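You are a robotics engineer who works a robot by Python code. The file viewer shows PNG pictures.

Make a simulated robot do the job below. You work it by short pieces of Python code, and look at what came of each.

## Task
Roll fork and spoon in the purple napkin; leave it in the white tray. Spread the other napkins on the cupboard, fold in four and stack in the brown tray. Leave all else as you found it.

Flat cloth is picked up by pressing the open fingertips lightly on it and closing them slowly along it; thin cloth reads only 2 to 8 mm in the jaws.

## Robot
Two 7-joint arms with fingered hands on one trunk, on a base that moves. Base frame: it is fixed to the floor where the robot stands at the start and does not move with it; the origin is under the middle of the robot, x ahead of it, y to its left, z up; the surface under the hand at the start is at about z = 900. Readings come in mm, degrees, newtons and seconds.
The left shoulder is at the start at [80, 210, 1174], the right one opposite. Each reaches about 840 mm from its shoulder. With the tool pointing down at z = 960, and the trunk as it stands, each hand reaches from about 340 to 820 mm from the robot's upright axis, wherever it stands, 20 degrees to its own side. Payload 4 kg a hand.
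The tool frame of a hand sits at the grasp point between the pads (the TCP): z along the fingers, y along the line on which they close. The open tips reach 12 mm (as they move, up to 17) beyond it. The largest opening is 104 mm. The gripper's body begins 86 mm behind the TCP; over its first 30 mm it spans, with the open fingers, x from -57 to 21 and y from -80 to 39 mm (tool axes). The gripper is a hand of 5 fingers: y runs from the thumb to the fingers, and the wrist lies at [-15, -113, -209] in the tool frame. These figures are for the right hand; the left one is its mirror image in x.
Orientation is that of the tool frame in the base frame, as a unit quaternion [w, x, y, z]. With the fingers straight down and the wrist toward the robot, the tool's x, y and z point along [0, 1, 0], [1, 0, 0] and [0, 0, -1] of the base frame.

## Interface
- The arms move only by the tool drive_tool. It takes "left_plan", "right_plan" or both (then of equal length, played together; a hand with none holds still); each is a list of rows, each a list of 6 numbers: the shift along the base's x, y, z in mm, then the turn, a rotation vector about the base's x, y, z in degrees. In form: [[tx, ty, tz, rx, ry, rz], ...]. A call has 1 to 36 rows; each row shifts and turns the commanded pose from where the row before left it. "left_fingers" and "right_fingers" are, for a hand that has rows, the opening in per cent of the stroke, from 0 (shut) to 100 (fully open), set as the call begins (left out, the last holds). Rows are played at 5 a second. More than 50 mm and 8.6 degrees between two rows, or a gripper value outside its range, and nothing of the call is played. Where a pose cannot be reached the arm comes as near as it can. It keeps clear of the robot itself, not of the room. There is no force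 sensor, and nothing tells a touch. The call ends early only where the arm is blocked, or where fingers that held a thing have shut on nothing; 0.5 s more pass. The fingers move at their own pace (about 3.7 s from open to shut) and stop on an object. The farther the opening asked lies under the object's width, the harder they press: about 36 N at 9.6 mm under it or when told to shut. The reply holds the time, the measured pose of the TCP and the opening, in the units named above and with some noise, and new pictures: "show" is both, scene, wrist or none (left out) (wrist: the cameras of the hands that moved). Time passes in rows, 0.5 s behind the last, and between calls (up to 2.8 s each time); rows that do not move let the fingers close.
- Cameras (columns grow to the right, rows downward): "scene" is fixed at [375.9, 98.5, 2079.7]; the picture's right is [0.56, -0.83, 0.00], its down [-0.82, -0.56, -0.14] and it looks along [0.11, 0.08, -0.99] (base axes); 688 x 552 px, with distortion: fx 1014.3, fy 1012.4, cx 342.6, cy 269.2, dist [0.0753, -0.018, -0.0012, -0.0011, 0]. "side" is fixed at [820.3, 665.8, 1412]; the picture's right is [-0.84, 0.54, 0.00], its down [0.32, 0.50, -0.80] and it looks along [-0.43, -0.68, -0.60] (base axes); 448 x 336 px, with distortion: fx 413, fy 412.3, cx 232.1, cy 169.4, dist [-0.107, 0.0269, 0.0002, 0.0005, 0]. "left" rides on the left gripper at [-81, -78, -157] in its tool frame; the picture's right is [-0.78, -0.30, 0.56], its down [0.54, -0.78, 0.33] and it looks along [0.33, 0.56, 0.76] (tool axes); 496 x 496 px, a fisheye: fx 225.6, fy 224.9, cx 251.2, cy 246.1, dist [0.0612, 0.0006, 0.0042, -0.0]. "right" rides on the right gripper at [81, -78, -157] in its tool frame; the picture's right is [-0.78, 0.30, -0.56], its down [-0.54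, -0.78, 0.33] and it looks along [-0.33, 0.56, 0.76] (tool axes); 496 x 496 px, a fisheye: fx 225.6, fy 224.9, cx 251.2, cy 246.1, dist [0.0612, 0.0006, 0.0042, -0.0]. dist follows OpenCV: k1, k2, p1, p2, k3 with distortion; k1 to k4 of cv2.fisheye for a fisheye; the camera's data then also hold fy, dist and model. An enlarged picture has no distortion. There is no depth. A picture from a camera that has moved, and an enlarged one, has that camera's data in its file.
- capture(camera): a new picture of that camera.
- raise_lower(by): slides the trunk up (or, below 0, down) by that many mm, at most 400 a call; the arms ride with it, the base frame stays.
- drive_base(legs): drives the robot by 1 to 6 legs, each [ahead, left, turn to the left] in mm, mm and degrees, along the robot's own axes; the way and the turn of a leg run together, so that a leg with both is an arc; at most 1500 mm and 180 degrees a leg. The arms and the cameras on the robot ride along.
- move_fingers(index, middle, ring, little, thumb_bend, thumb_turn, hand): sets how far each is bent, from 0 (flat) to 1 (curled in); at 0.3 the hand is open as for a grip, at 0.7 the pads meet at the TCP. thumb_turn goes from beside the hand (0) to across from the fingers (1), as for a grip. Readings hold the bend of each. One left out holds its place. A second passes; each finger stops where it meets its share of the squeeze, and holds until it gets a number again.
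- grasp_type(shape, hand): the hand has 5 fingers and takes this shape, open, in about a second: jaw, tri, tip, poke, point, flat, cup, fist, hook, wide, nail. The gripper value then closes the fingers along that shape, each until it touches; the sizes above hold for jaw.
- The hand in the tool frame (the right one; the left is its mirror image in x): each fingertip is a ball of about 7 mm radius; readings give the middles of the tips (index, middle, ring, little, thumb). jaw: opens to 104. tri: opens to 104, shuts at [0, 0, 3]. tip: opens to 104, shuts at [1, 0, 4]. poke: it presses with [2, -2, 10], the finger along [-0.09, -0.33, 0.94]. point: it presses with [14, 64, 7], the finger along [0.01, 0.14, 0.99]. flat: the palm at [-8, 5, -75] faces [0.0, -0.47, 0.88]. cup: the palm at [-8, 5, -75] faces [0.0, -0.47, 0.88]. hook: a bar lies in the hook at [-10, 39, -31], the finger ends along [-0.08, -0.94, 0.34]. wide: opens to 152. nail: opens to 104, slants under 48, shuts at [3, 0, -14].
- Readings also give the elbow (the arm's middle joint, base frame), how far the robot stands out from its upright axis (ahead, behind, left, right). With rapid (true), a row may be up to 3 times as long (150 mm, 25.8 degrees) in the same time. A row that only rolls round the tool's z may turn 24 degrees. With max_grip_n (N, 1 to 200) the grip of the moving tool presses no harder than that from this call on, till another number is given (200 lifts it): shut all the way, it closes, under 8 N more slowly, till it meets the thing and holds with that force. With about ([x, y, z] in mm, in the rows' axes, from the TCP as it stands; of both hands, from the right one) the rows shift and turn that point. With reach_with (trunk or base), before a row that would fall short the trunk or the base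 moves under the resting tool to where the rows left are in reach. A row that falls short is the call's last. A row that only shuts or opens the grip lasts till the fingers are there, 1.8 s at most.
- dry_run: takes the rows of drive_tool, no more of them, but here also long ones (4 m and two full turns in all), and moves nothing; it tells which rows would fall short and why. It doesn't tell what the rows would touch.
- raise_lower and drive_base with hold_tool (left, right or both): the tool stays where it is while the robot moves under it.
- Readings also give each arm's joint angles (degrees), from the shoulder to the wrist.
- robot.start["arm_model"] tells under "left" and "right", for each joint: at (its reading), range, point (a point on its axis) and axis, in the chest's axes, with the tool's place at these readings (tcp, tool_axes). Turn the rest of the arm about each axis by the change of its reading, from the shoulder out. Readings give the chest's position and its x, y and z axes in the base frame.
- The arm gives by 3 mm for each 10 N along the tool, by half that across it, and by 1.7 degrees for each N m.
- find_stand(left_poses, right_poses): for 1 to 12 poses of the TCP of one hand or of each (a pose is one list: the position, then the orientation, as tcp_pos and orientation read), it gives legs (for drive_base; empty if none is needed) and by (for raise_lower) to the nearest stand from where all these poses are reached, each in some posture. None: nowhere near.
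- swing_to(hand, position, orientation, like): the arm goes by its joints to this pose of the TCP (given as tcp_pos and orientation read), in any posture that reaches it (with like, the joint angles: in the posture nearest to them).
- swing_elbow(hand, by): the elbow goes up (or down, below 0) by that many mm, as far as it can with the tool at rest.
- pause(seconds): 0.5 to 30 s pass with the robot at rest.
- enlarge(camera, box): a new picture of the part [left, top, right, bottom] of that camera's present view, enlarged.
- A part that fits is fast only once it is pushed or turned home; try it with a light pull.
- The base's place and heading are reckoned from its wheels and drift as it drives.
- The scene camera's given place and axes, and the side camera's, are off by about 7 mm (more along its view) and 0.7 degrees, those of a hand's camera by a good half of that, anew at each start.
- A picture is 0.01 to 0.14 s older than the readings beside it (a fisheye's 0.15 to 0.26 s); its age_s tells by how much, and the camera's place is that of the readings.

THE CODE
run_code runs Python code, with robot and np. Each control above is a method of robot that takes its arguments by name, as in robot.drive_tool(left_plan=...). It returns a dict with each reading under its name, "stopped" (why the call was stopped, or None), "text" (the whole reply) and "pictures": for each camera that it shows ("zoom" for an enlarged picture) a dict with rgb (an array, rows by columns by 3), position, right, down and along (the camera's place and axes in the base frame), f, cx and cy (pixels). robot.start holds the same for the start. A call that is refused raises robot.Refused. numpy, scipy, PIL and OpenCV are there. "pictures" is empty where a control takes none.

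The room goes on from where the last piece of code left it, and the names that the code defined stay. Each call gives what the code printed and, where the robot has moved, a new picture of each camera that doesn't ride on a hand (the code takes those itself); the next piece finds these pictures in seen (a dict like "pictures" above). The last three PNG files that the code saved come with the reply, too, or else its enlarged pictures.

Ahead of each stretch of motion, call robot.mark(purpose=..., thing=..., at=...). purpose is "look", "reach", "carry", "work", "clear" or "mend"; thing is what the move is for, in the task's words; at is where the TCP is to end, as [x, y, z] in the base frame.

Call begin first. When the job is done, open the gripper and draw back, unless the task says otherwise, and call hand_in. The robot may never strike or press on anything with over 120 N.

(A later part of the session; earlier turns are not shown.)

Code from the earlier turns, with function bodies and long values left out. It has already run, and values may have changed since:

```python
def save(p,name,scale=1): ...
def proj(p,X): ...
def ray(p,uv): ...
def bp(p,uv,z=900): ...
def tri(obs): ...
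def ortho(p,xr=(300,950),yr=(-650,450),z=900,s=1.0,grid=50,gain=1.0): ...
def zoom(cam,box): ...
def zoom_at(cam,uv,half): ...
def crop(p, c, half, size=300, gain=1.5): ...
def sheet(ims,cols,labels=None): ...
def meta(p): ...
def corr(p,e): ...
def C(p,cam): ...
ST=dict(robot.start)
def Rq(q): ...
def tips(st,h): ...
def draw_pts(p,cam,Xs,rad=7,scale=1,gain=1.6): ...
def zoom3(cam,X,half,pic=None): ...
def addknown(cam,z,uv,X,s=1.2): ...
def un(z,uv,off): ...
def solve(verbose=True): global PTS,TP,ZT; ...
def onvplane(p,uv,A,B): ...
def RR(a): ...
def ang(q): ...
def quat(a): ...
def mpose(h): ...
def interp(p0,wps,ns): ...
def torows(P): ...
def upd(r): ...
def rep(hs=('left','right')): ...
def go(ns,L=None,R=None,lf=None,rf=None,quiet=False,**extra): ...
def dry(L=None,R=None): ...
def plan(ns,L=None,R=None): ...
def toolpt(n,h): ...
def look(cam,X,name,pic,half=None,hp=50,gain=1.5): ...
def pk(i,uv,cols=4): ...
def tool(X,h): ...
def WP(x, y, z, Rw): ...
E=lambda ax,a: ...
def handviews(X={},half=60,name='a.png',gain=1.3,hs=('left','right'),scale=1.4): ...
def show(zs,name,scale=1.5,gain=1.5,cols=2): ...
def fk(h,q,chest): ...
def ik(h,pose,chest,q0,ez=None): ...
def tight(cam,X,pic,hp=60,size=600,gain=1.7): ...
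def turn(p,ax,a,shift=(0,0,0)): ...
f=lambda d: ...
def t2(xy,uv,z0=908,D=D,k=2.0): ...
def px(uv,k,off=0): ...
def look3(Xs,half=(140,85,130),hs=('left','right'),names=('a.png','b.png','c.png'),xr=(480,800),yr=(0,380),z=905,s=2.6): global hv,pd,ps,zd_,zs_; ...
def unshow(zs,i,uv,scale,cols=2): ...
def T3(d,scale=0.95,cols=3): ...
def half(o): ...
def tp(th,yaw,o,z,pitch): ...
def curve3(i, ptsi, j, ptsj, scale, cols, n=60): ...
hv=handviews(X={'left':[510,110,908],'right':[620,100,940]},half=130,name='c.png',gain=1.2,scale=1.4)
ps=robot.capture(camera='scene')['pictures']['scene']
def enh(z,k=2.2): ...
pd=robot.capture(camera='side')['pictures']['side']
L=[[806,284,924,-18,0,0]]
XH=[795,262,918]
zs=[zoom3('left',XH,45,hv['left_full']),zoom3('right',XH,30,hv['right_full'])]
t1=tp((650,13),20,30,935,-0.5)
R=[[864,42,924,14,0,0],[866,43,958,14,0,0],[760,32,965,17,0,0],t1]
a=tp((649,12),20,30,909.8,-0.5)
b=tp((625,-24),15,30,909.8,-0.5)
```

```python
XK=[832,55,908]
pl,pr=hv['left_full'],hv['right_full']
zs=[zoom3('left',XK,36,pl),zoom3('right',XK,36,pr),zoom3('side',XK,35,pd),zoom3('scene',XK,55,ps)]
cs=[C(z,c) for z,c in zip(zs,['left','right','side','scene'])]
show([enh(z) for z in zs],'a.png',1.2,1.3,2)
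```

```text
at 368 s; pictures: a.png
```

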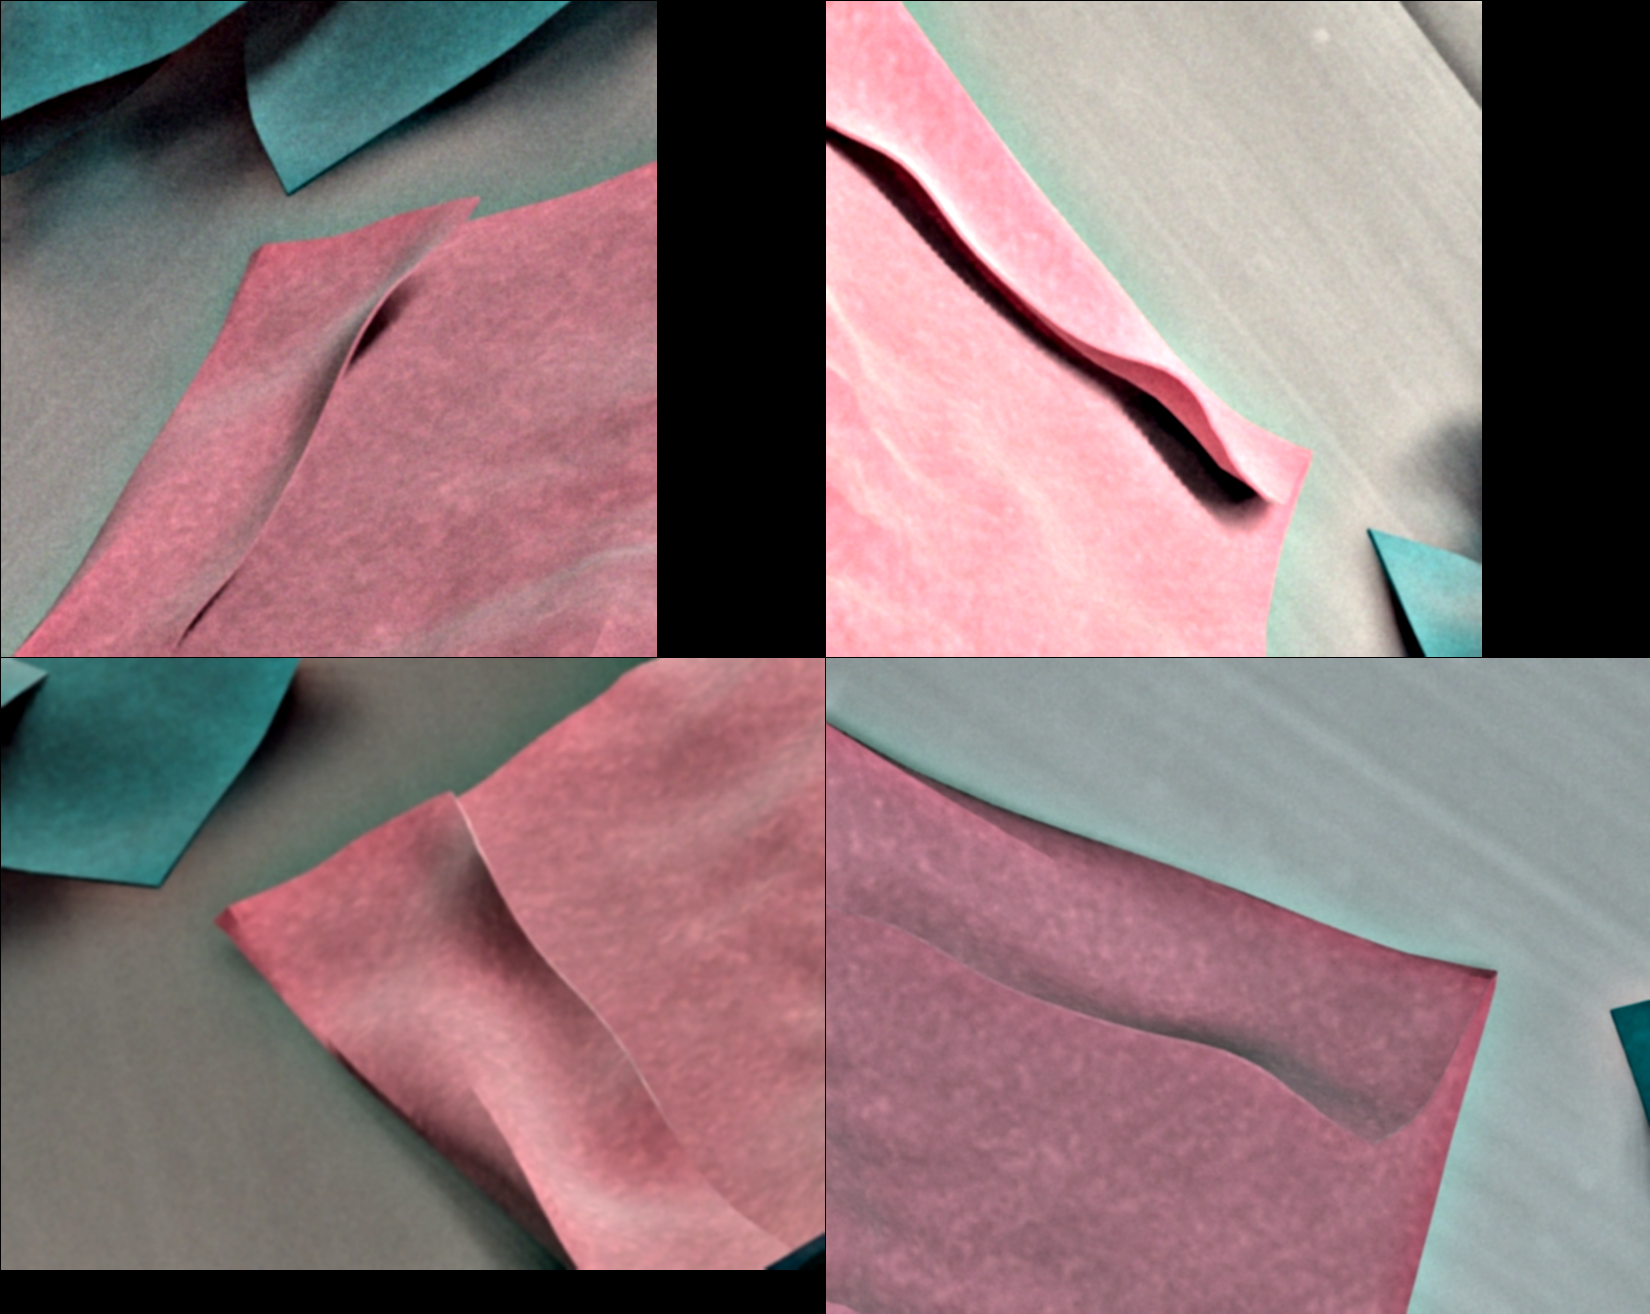

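```python
k=dict(scale=1.2,cols=2)
print('Kb',T3({0:(478,198),2:(455,793),3:(1378,1142)},**k))
print('fold',T3({0:(262,245),1:(1311,452),2:(217,918),3:(1496,971)},**k))
# edge curve: match scene points to right cam / side curves
import numpy as np
def curve3(i,pts,j,ptsj):
    cj=np.array([unshow(zs,j,p,1.2,2) for p in ptsj],float)
    t=np.linspace(0,len(cj)-1,400); cj=np.stack([np.interp(t,range(len(cj)),cj[:,0]),np.interp(t,range(len(cj)),cj[:,1])],1)
    for p in pts:
        uv=unshow(zs,i,p,1.2,2); best=None
        for z in np.arange(901,935,0.25):
            X=np.array(bp(cs[i],uv,z)).reshape(-1); X=np.array([X[0],X[1],z]); d=np.linalg.norm(cj-proj(cs[j],X),axis=1).min()
            if best is None or d<best[0]: best=(d,X)
        print(p,np.round(best[1],1),round(best[0],1))
sc=[(1378,1142),(1320,1108),(1240,1053),(1150,1033),(1050,1003),(950,958),(870,920)]
curve3(3,sc,1,[(1280,503),(1235,468),(1205,405),(1175,372),(1100,348),(1040,312),(960,230),(900,163),(830,127)])
curve3(3,sc,0,[(478,198),(440,245),(385,295),(350,355),(320,440),(270,520),(230,580),(185,640)])
```

```text
Kb (array([820.5,  24.6, 915.2]), [0.2, 0.6, 0.4])
fold (array([858.6,  22.4, 905.9]), [0.8, 0.5, 0.6, 0.7])
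(1378, 1142) [820.6  24.4 916. ] 0.2
(1320, 1108) [820.3  34.8 915.8] 0.5
(1240, 1053) [820.2  50.  917.2] 0.5
(1150, 1033) [817.3  63.3 910.8] 0.3
(1050, 1003) [813.1  78.9 909.2] 0.6
(950, 958) [810.   96.  910.2] 0.4
(870, 920) [808.9 109.9 907.8] 0.6
(1378, 1142) [821.1  24.3 914.8] 0.3
(1320, 1108) [820.4  34.8 915.2] 0.3
(1240, 1053) [822.6  49.7 910.8] 2.3
(1150, 1033) [808.4  64.1 934.8] 0.1
(1050, 1003) [813.7  78.9 907.5] 0.2
(950, 958) [811.   96.  907.5] 0.0
(870, 920) [806.1 109.8 915.5] 3.2
at 368 s; pictures: none, as the robot has not moved
```

```python
robot.mark(purpose='reach',thing='pink napkin: the turned-over far edge',at=[824,40,915])
R=[[650,-16,945,15,-0.5,0],[740,12,958,12,-0.5,0],[822,40,945,10,-0.5,0]]
L=[[815,281,925,-18,0,0],[821,279,930,-18,0,0],[818,280,975,-5,0,0]]
go([3,4,5],L=L,R=R,lf=30)
XK=[800,255,908]
look3([800,150,905], half=(170,110,200), xr=(560,920), yr=(-60,340))
pl,pr=hv['left_full'],hv['right_full']
zs=[zoom3('left',XK,45,pl),zoom3('right',XK,36,pr),zoom3('side',XK,40,pd),zoom3('scene',XK,55,ps)]
cs=[C(z,c) for z,c in zip(zs,['left','right','side','scene'])]
show([enh(z,1.6) for z in zs],'c.png',1.2,1.3,2)
```

```text
left pose [818.5 280.1 974.1  -4.8   0.1  -0.2] err [ 0.5  0.1 -0.9  0.2  0.1 -0.2] w 30.7 bend [0.57, 0.58, 0.95, 0.96, 0.58, 1.0] 
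   J [46.0, 74.8, -82.1, 68.3, 61.3, -56.0, 19.8] elbow [430.0, 430.0, 1172.0]
right pose [823.5  40.5 943.7  10.2  -0.2  -0.1] err [ 1.5  0.5 -1.3  0.2  0.3 -0.1] w 31.8 bend [0.58, 0.58, 0.95, 0.96, 0.58, 1.0] 
   J [1.2, 75.9, -85.7, 51.2, 48.6, -57.3, 49.4] elbow [532.0, -237.0, 1179.0]
t 370.8 stopped None chest [167.2, 0.7, 1253.0]
at 371 s; pictures: scene, side, a.png, b.png, c.png
```

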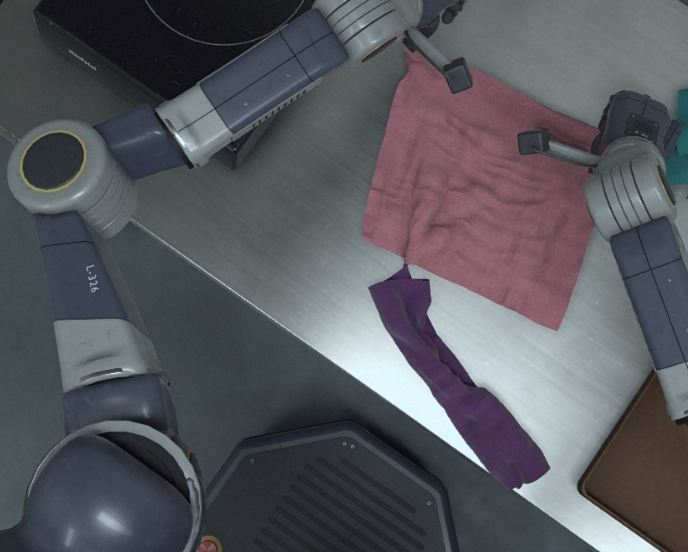

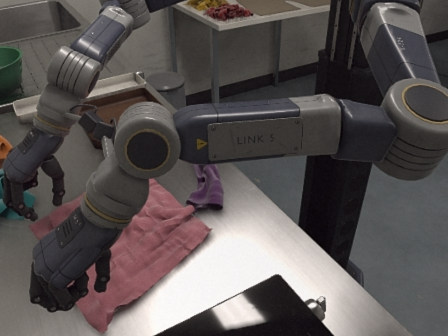

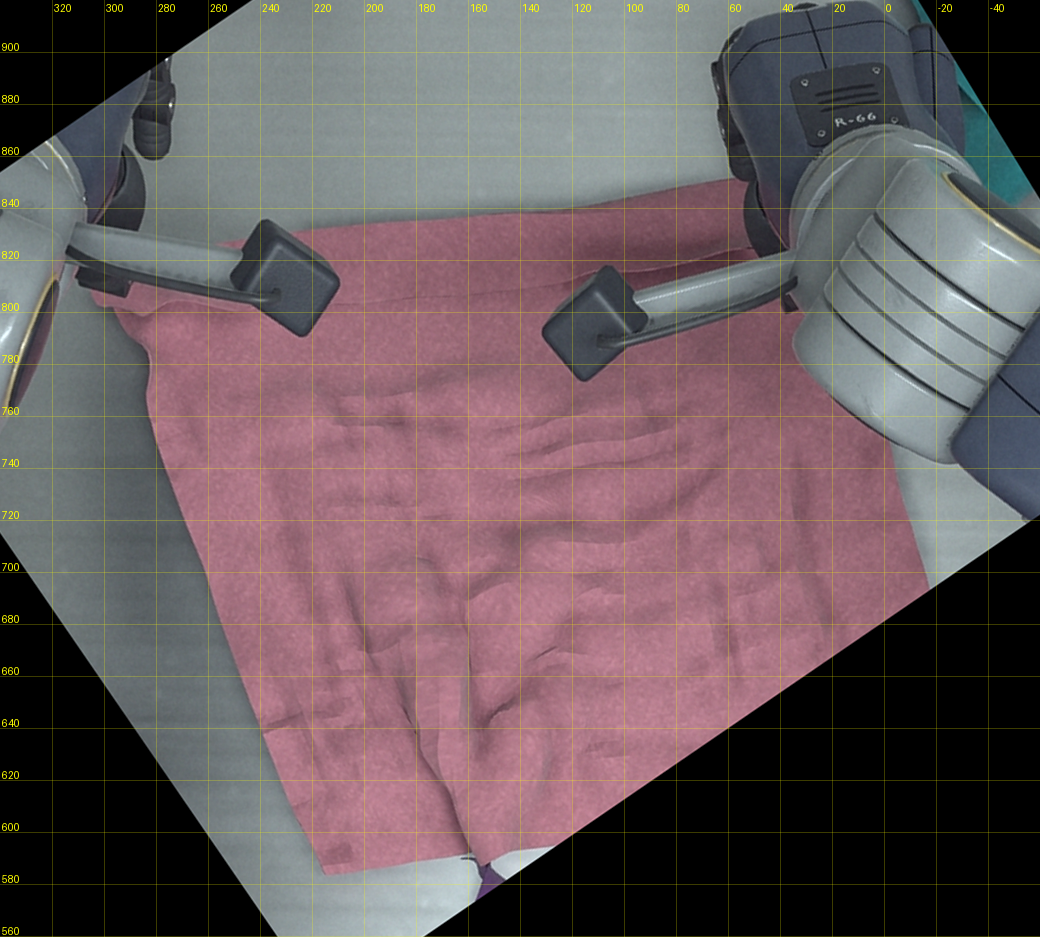

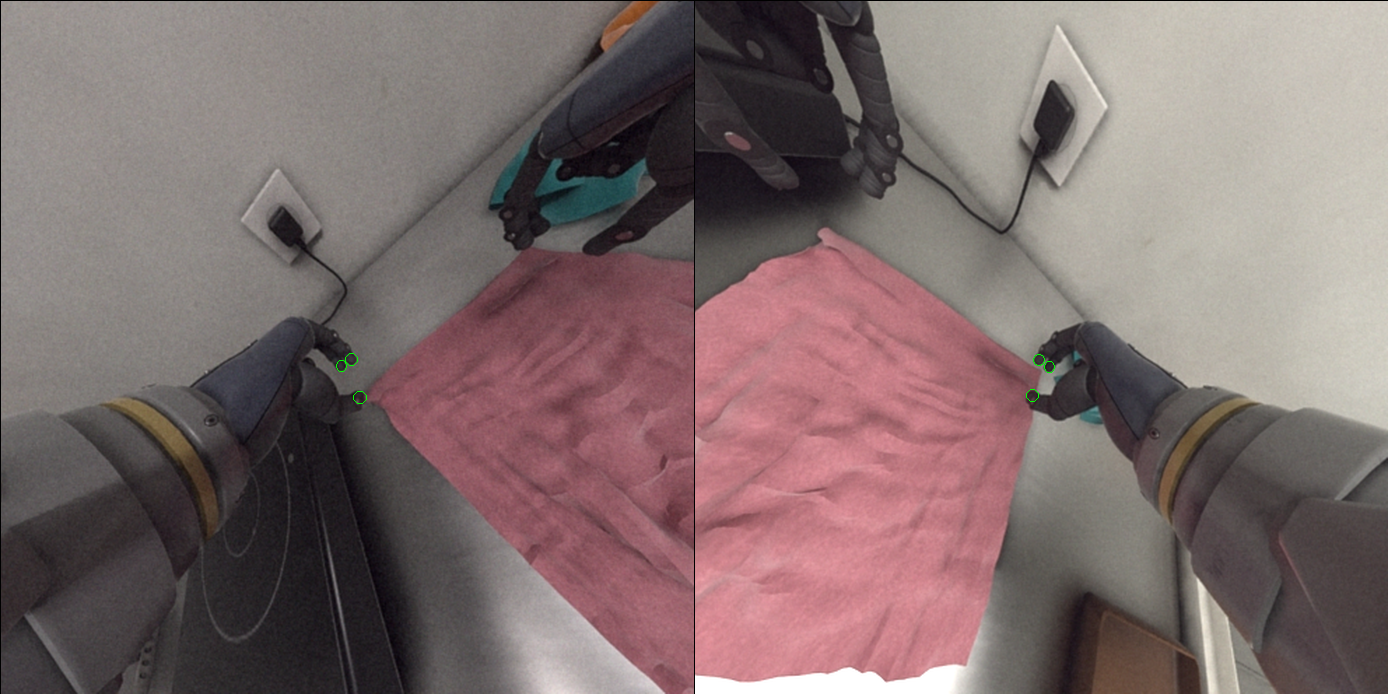

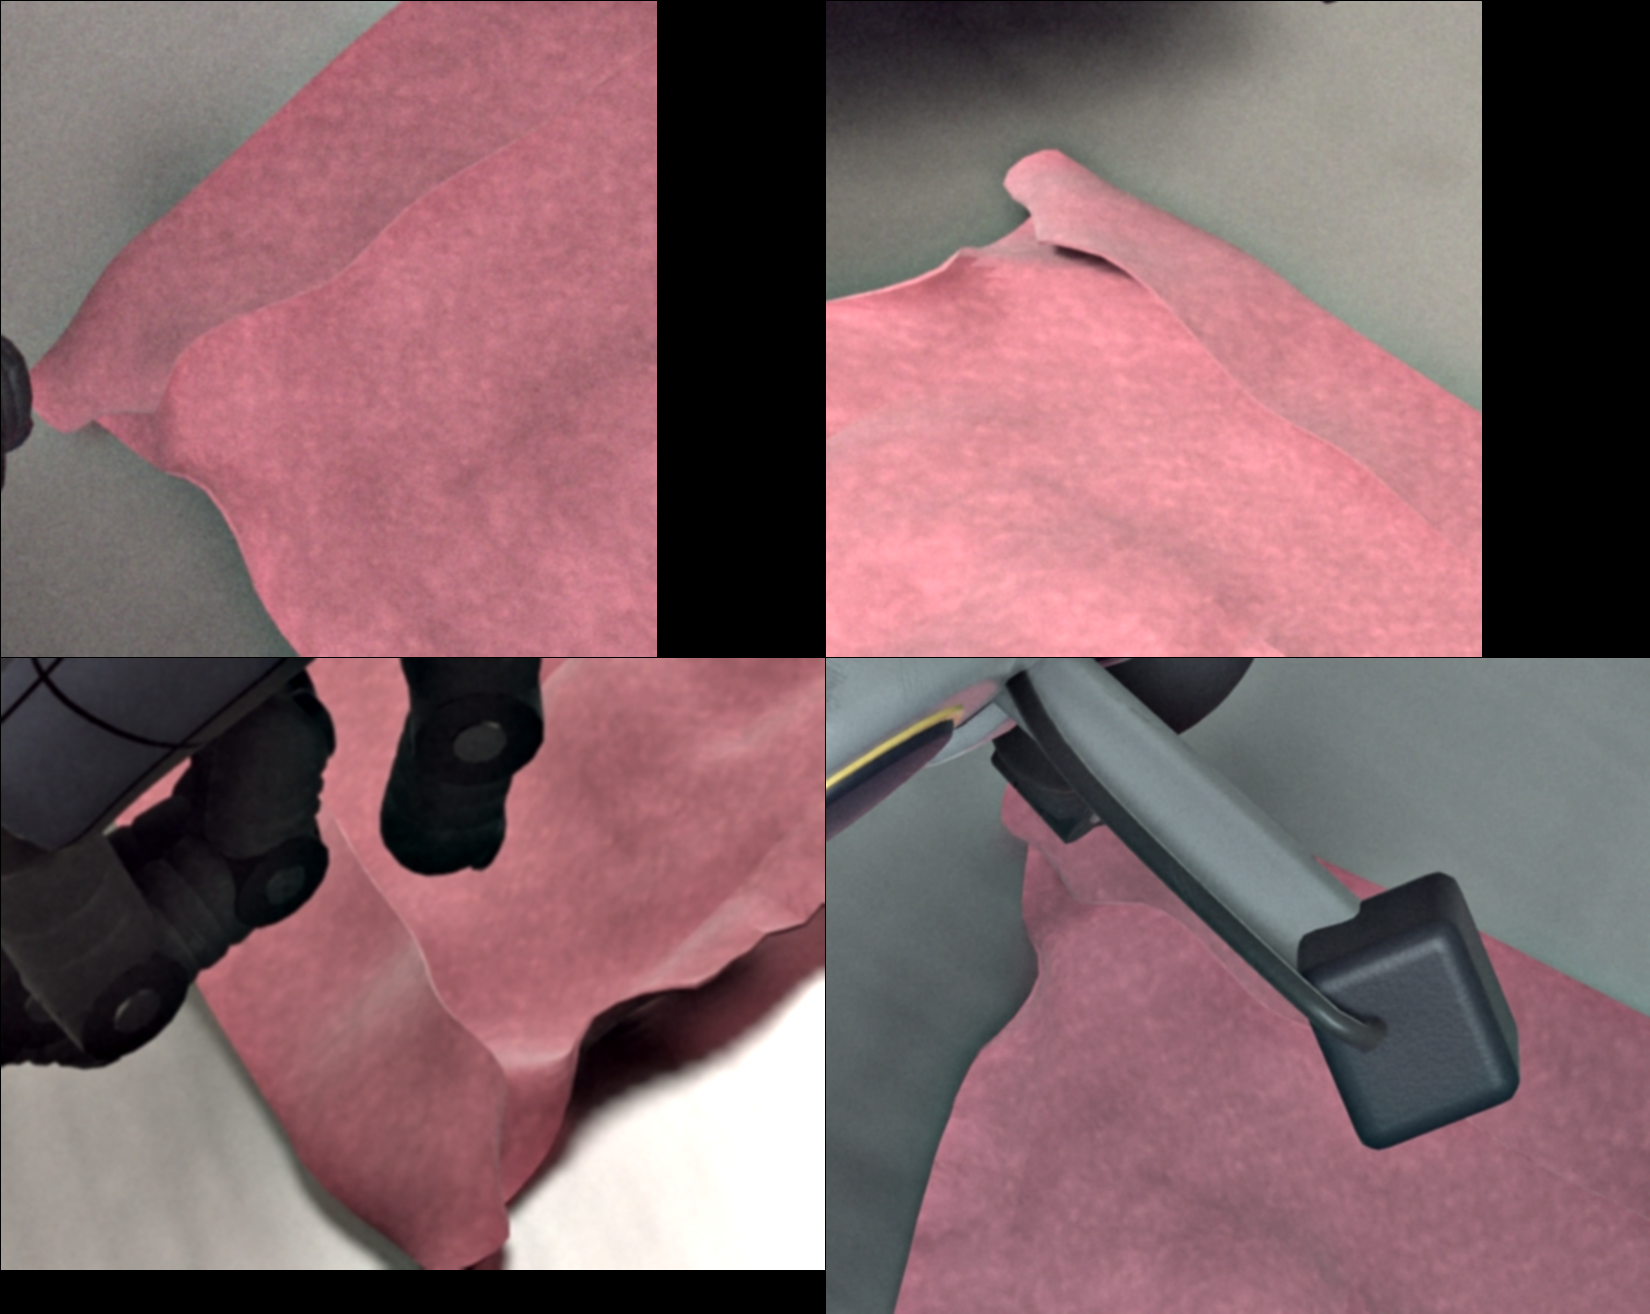

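```python
k=dict(scale=1.2,cols=2)
print('kink',T3({0:(158,411),1:(1040,238),3:(1078,900)},**k))
print('H',T3({0:(65,430),1:(1005,183),3:(1005,828),2:(508,1232)},**k))
print('edge bump',T3({0:(205,487),1:(960,252),2:(590,1025),3:(1035,980)},**k))
lc=[(158,411),(180,355),(230,320),(330,280),(420,200),(520,140),(650,50)]
curve3(0,lc,1,[(1040,238),(1090,252),(1135,277),(1190,335),(1260,403),(1350,455),(1440,530)])
XK=[832,55,908]
zs=[zoom3('left',XK,36,pl),zoom3('right',XK,45,pr),zoom3('side',XK,35,pd),zoom3('left',[810,285,910],35,pl)]
cs=[C(z,c) for z,c in zip(zs,['left','right','side','left'])]
show([enh(z,1.8) for z in zs],'a.png',1.2,1.3,2)
```

```text
kink (array([796.4, 282.9, 913.2]), [0.8, 0.5, 0.8])
H (array([803.5, 301.7, 904.5]), [1.0, 0.6, 1.0, 0.5])
edge bump (array([783.2, 281.9, 913.7]), [1.0, 3.0, 0.8, 2.3])
(158, 411) [795.9 281.3 915.5] 0.5
(180, 355) [802.4 274.9 911.8] 0.2
(230, 320) [806.1 267.6 901. ] 6.3
(330, 280) [802.2 249.6 903.2] 0.1
(420, 200) [805.1 230.8 903.2] 0.1
(520, 140) [803.9 213.2 905.5] 0.1
(650, 50) [795.8 193.  934.8] 34.3
at 371 s; pictures: a.png
```

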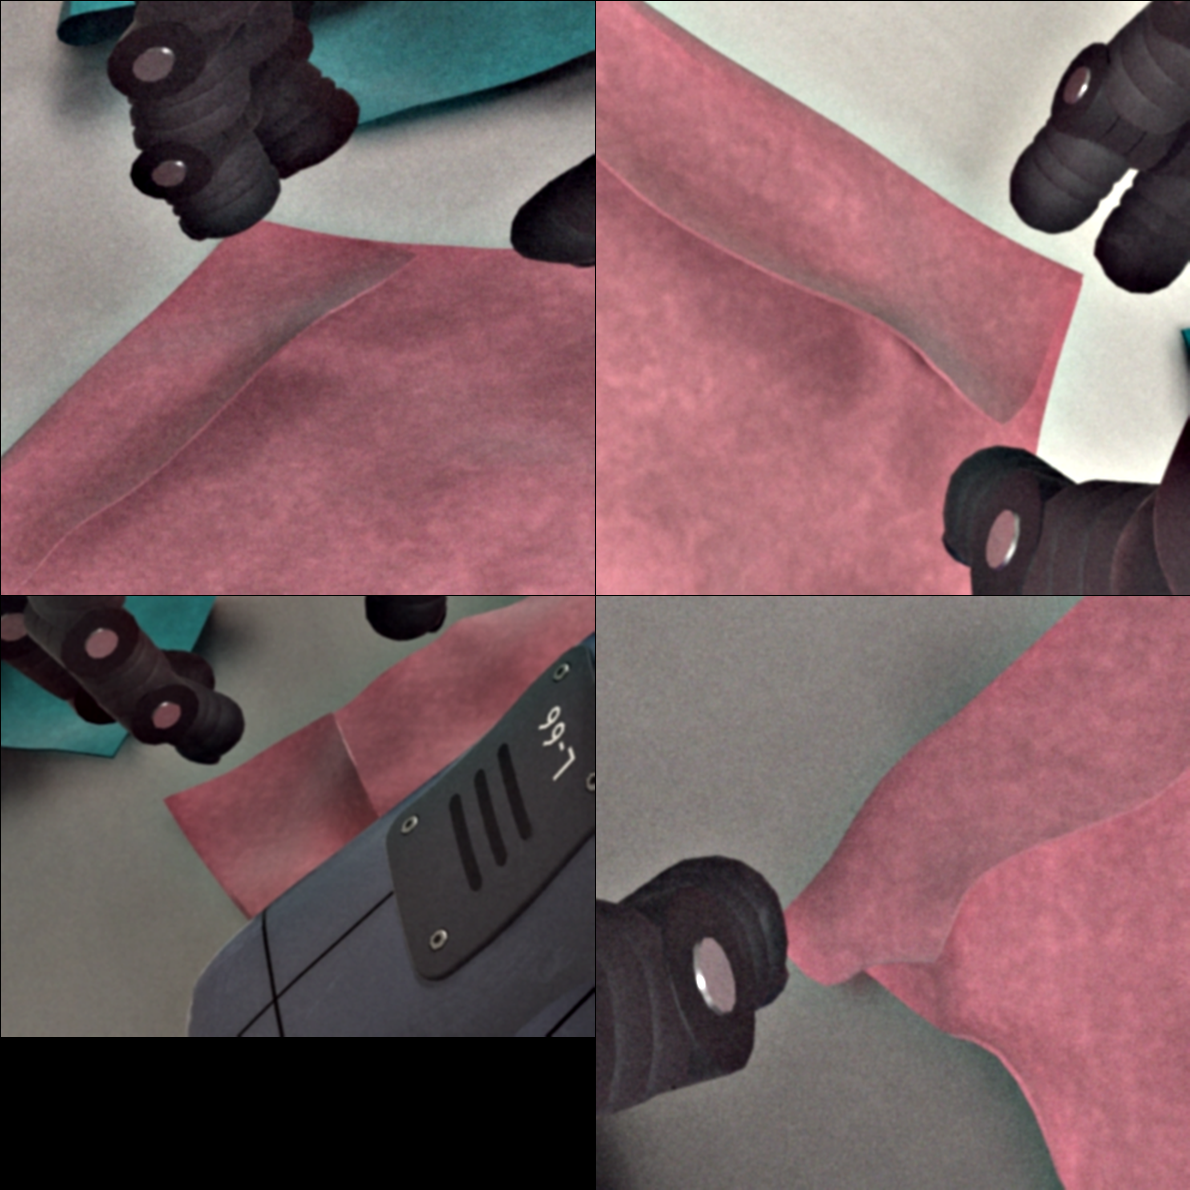

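```python
print('Kb',T3({0:(413,256),1:(1003,422),2:(335,713)},**k))
print('fold',T3({0:(265,223),1:(1081,275),2:(165,798)},**k))
curve3(1,[(1003,422),(960,385),(915,342),(860,312),(780,275),(700,235),(620,180)],0,[(413,256),(370,288),(315,322),(260,372),(200,430),(130,490),(60,540),(20,590)])
print(tips(ST,'right')[[0,1,4]])
```

```text
Kb (array([820.9,  32.1, 915.3]), [0.8, 0.5, 0.9])
fold (array([857.2,  26.9, 903.7]), [2.4, 1.4, 1.1])
(1003, 422) [824.2  28.9 908.8] 0.1
(960, 385) [821.9  40.4 913.8] 0.1
(915, 342) [822.   50.8 914.8] 0.0
(860, 312) [821.   60.2 912.5] 0.1
(780, 275) [819.7  72.8 907.2] 0.2
(700, 235) [819.   85.6 901.2] 1.2
(620, 180) [817.7 100.4 901. ] 1.4
[[844.5  53.6 940.2]
 [848.   35.2 940.1]
 [801.   37.1 940.3]]
at 371 s; pictures: none, as the robot has not moved
```

```python
go([4],R=[[823,48,916,8,-0.5,0]])
robot.mark(purpose='work',thing='pink napkin: turn the far edge back out',at=[872,52,945])
go([6,3],R=[[838.5,50,916.5,8,-0.3,0],[838.5,50,916.5,8,-0.3,0]],rf=0,max_grip_n=8)
go([3,3],R=[[846,50,935,8,0,0],[868,50,950,8,0,0]])
look3([820,150,915], half=(170,110,200), xr=(560,920), yr=(-60,340))
```

```text
right pose [824.7  47.9 914.8   7.9  -0.3  -0. ] err [ 1.7 -0.1 -1.2 -0.1  0.2 -0. ] w 31.8 bend [0.58, 0.58, 0.95, 0.96, 0.58, 1.0] 
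   J [-1.9, 73.2, -86.1, 46.9, 45.7, -55.1, 52.7] elbow [530.0, -222.0, 1165.0]
t 372.2 stopped None chest [167.2, 0.7, 1253.0]
right pose [840.5  49.5 916.2   7.9  -0.4   0.1] err [ 2.  -0.5 -0.3 -0.1 -0.1  0.1] w 0.0 bend [0.69, 0.71, 0.97, 0.98, 0.7, 1.0] 
   J [-4.7, 73.7, -84.5, 40.5, 47.6, -53.2, 48.7] elbow [530.0, -208.0, 1167.0]
t 374.6 stopped None chest [166.9, 0.7, 1253.1]
right pose [869.7  50.2 949.4   8.   -0.2  -0. ] err [ 1.7  0.2 -0.6  0.  -0.2 -0. ] w 0.0 bend [0.7, 0.71, 1.0, 1.0, 0.7, 1.0] 
   J [-9.0, 78.2, -82.2, 30.3, 54.2, -52.9, 40.1] elbow [535.0, -185.0, 1189.0]
t 376.2 stopped None chest [167.3, 0.9, 1252.7]
at 376 s; pictures: scene, side, a.png, b.png, c.png
```

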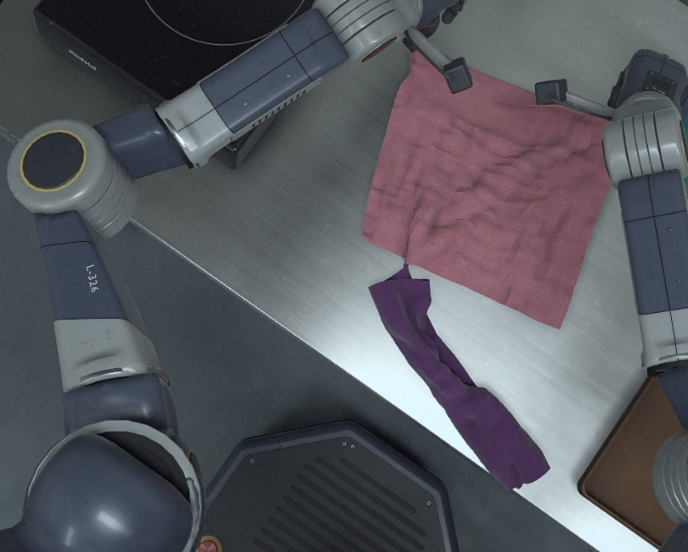

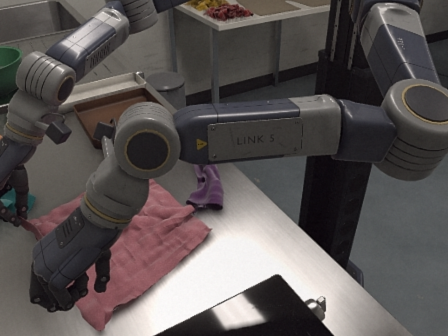

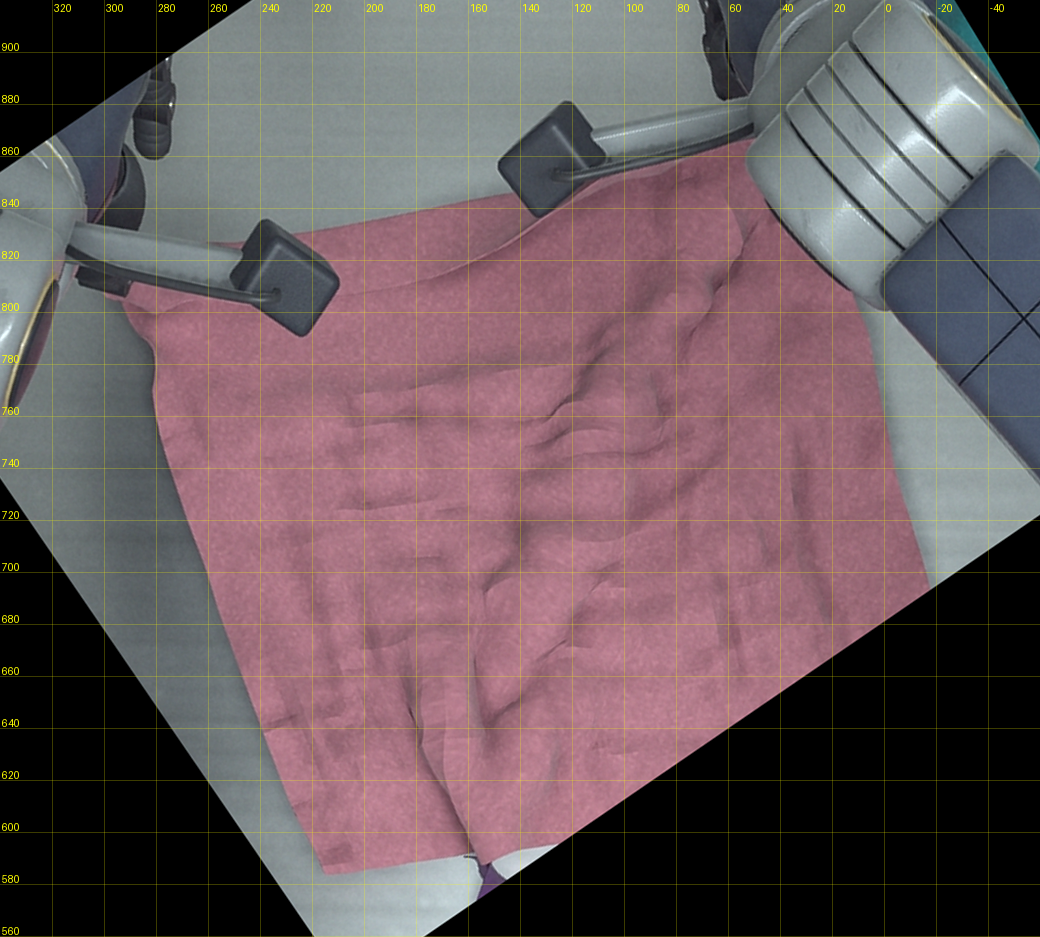

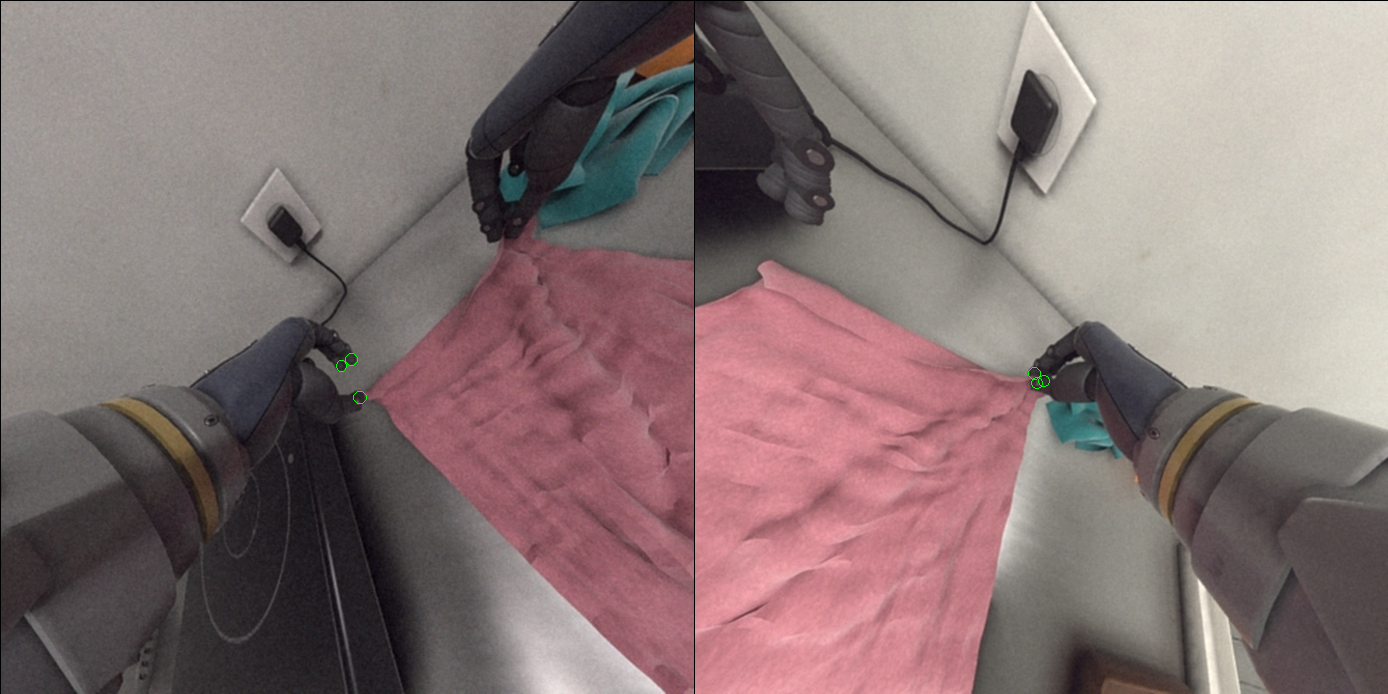

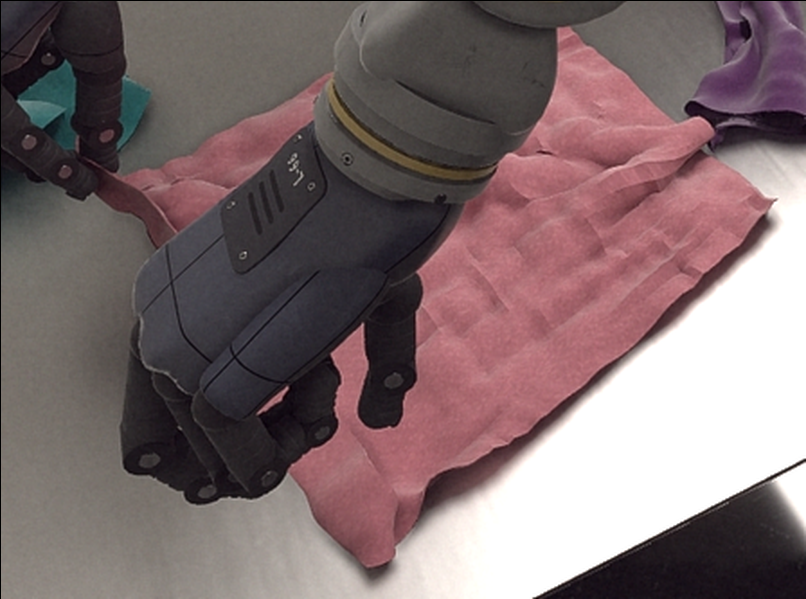

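```python
pl,pr=hv['left_full'],hv['right_full']
XK=[802,272,910]
zs=[zoom3('left',XK,32,pl),zoom3('right',XK,26,pr),zoom3('side',XK,36,pd),zoom3('scene',XK,40,ps)]
cs=[C(z,c) for z,c in zip(zs,['left','right','side','scene'])]
show([enh(z,2.0) for z in zs],'a.png',1.2,1.3,2)
```

```text
at 376 s; pictures: a.png
```

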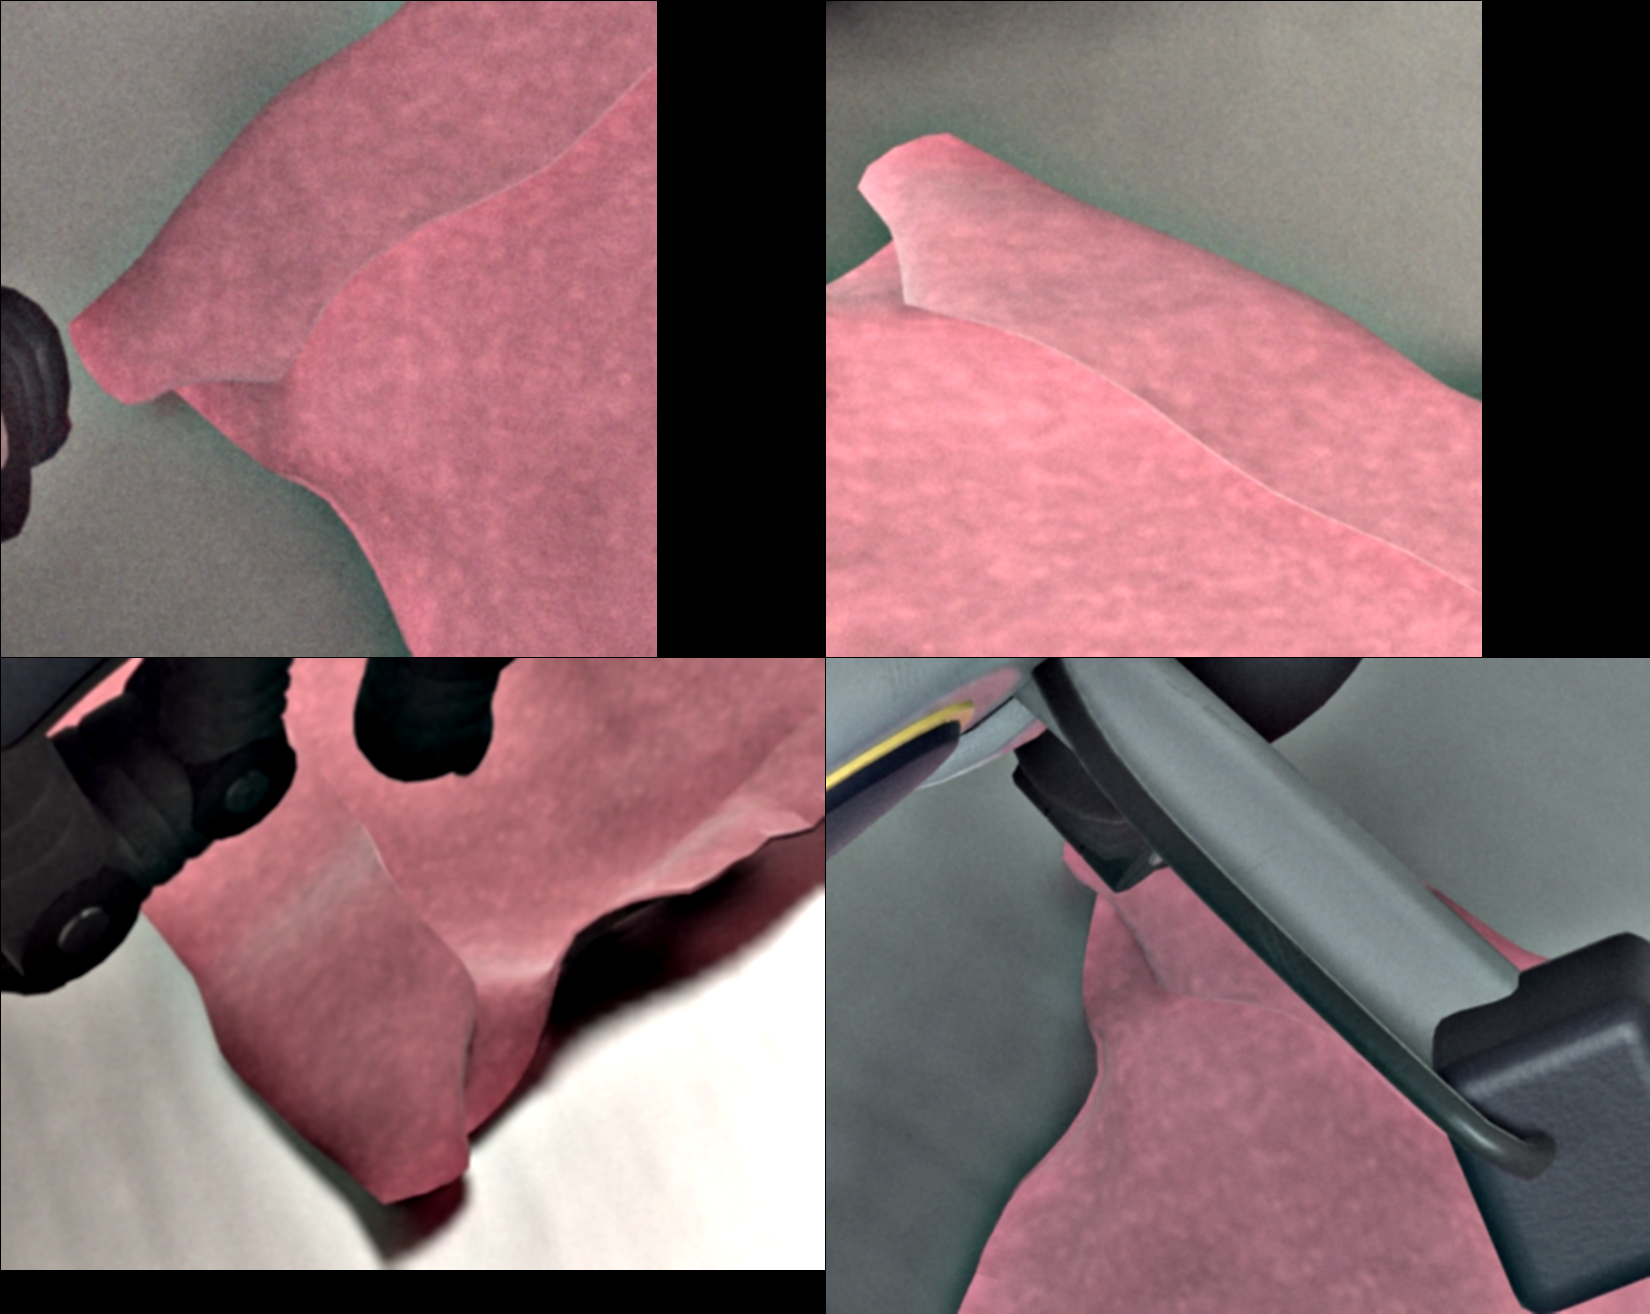

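```python
XK=[820,160,912]
zs=[zoom3('left',XK,70,pl),zoom3('right',XK,70,pr),zoom3('side',XK,60,pd),zoom3('scene',XK,85,ps)]
cs=[C(z,c) for z,c in zip(zs,['left','right','side','scene'])]
show([enh(z,2.2) for z in zs],'a.png',1.2,1.3,2)
```

```text
at 376 s; pictures: a.png
```

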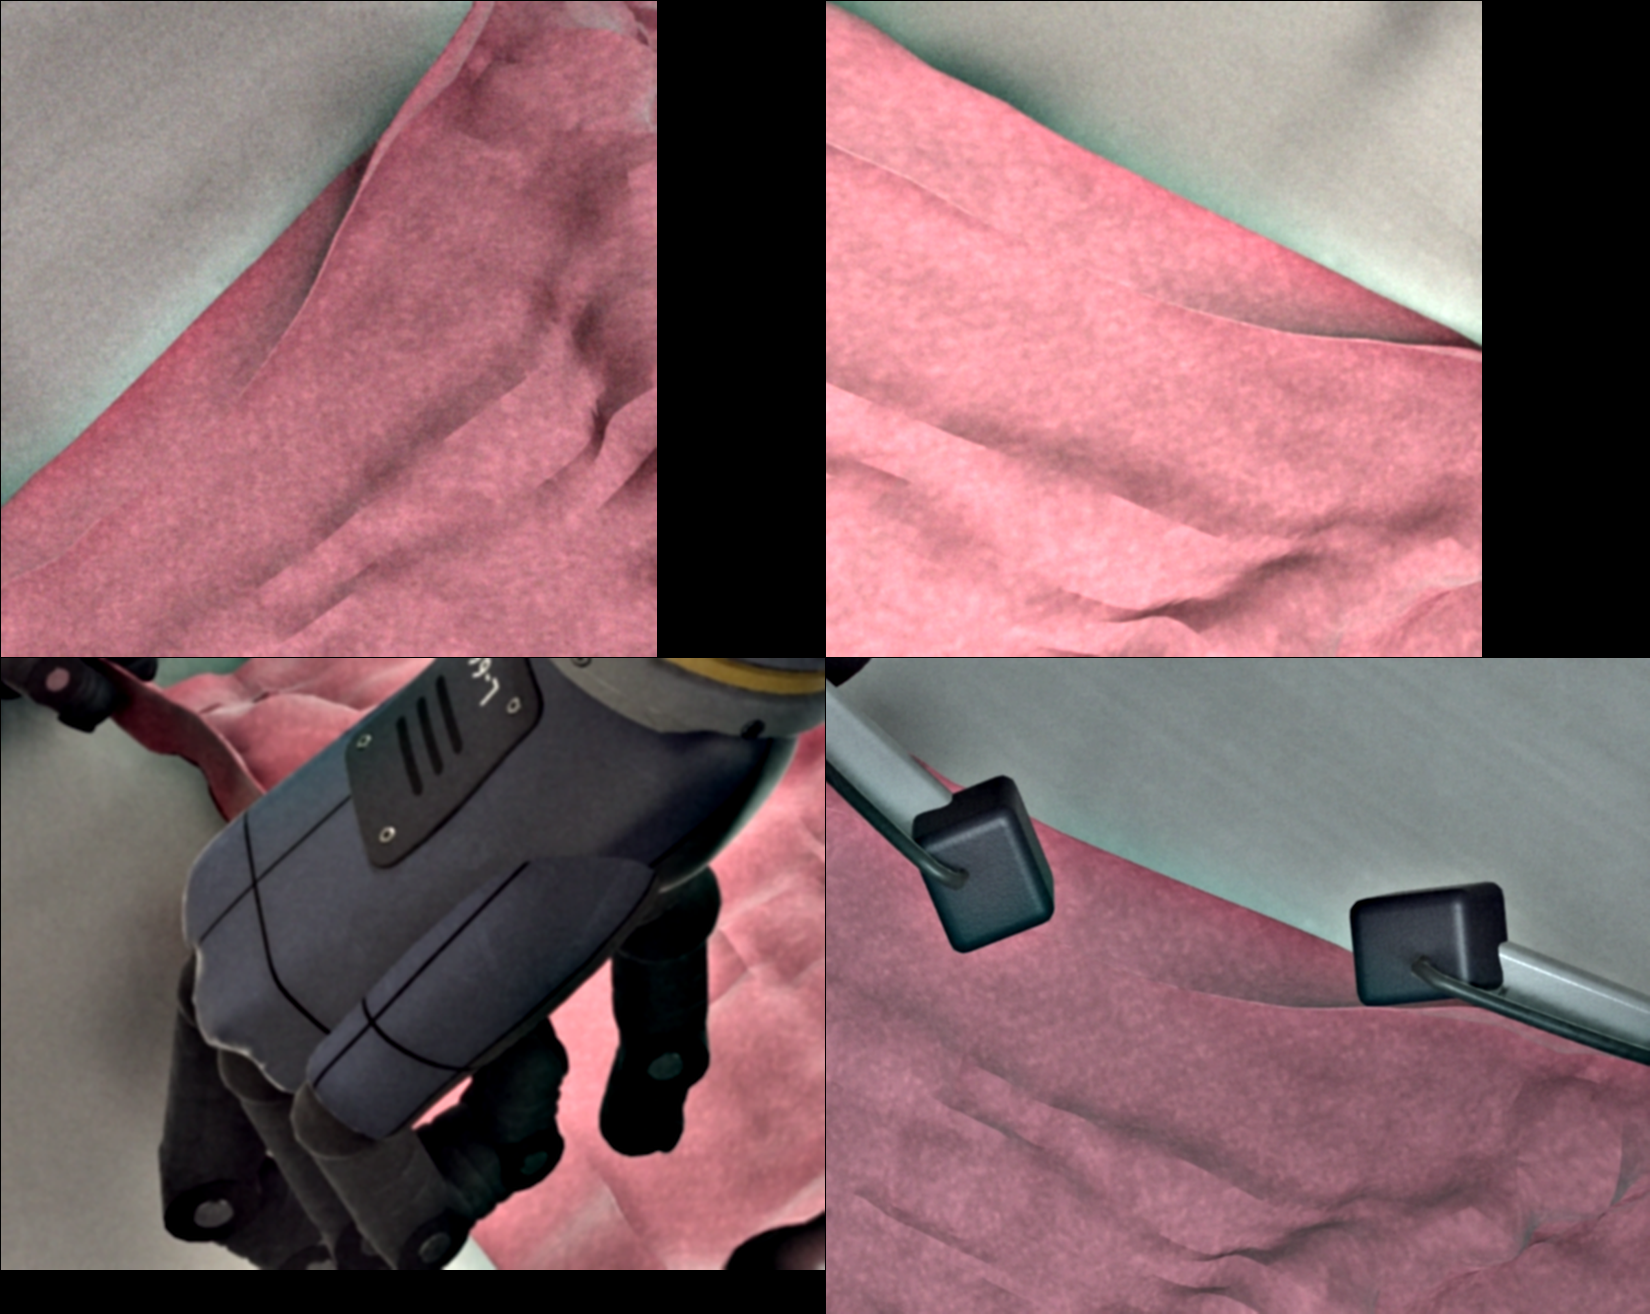

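```python
def curve3(i,pts,j,ptsj,sc=1.2,cols=2,zr=(901,960)):
    cj=np.array([unshow(zs,j,p,sc,cols) for p in ptsj],float)
    t=np.linspace(0,len(cj)-1,400); cj=np.stack([np.interp(t,range(len(cj)),cj[:,0]),np.interp(t,range(len(cj)),cj[:,1])],1)
    for p in pts:
        uv=unshow(zs,i,p,sc,cols); best=None
        for z in np.arange(zr[0],zr[1],0.25):
            X=np.array(bp(cs[i],uv,z)).reshape(-1); X=np.array([X[0],X[1],z]); d=np.linalg.norm(cj-proj(cs[j],X),axis=1).min()
            if best is None or d<best[0]: best=(d,X)
        print(p,np.round(best[1],1),round(best[0],1))
le=[(240,400),(275,350),(305,295),(335,235),(365,170),(400,115),(445,50)]
re=[(1100,275),(1180,307),(1280,332),(1380,341),(1480,350)]
se=[(1130,975),(1200,993),(1290,1005),(1380,1007),(1470,1005),(1560,1020)]
curve3(0,le,3,se); print(); curve3(1,re,3,se); print(); curve3(0,le,1,re)
for p in [(0,500),(150,365),(280,230),(365,155)]: print(np.round(bp(cs[0],unshow(zs,0,p,1.2,2),905),1))
```

```text
(240, 400) [812.1 173.6 909. ] 0.1
(275, 350) [816.9 158.7 913.5] 0.1
(305, 295) [825.  143.2 914. ] 0.1
(335, 235) [831.5 129.  920.8] 0.1
(365, 170) [837.9 115.4 929. ] 0.2
(400, 115) [837.9 106.8 942. ] 0.2
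(445, 50) [840.6  94.2 949.8] 0.1

(1100, 275) [810.6 186.7 911. ] 12.4
(1180, 307) [816.3 171.8 901. ] 1.7
(1280, 332) [823.1 149.  909.8] 0.0
(1380, 341) [836.  128.3 910.8] 0.1
(1480, 350) [849.5 104.9 915.5] 0.1

(240, 400) [814.8 172.4 901. ] 4.0
(275, 350) [821.4 155.9 901.2] 3.2
(305, 295) [822.2 145.2 920.8] 0.2
(335, 235) [826.2 133.4 932.5] 0.1
(365, 170) [833.5 119.4 937.8] 0.0
(400, 115) [828.4 116.2 959.8] 1.1
(445, 50) [834.9 100.5 959.8] 28.8
[829.8 247.9 905. ]
[838.6 184.6 905. ]
[850.3 131.1 905. ]
[853.9 101.1 905. ]
at 376 s; pictures: none, as the robot has not moved
```

```python
robot.mark(purpose='reach',thing='pink napkin: open end of the hem',at=[812,152,935])
print(dry(L=[[812,158,945,-45,0,0],[815,152,915,-45,0,0],[835,170,915,-45,0,0],[828,240,915,-35,0,0],[825,300,915,-30,0,0]],R=[[864,54,972,8,0,0]]*5)['text'][:100])
```

```text
every row is in reach
left fingertips at the last pose, as now bent (base frame): [[842.0, 281.0, 911.0], [850.0, 296.0, 911.0], [832.0, 325.0, 970.0], [837.0, 336.0, 977.0], [805.0, 312.0, 911.0]]
right fingertips at the last pose, as now bent (base frame): [[868.0, 63.0, 967.0], [869.0, 46.0, 966.0], [864.0, 28.0, 1037.0], [866.0, 16.0, 1041.0], [859.0, 53.0, 967.0]]
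every row is in reach
left fingertips at the last pose, as now bent (base frame): [[842.0, 281.0, 91
at 376 s; pictures: scene, side
```

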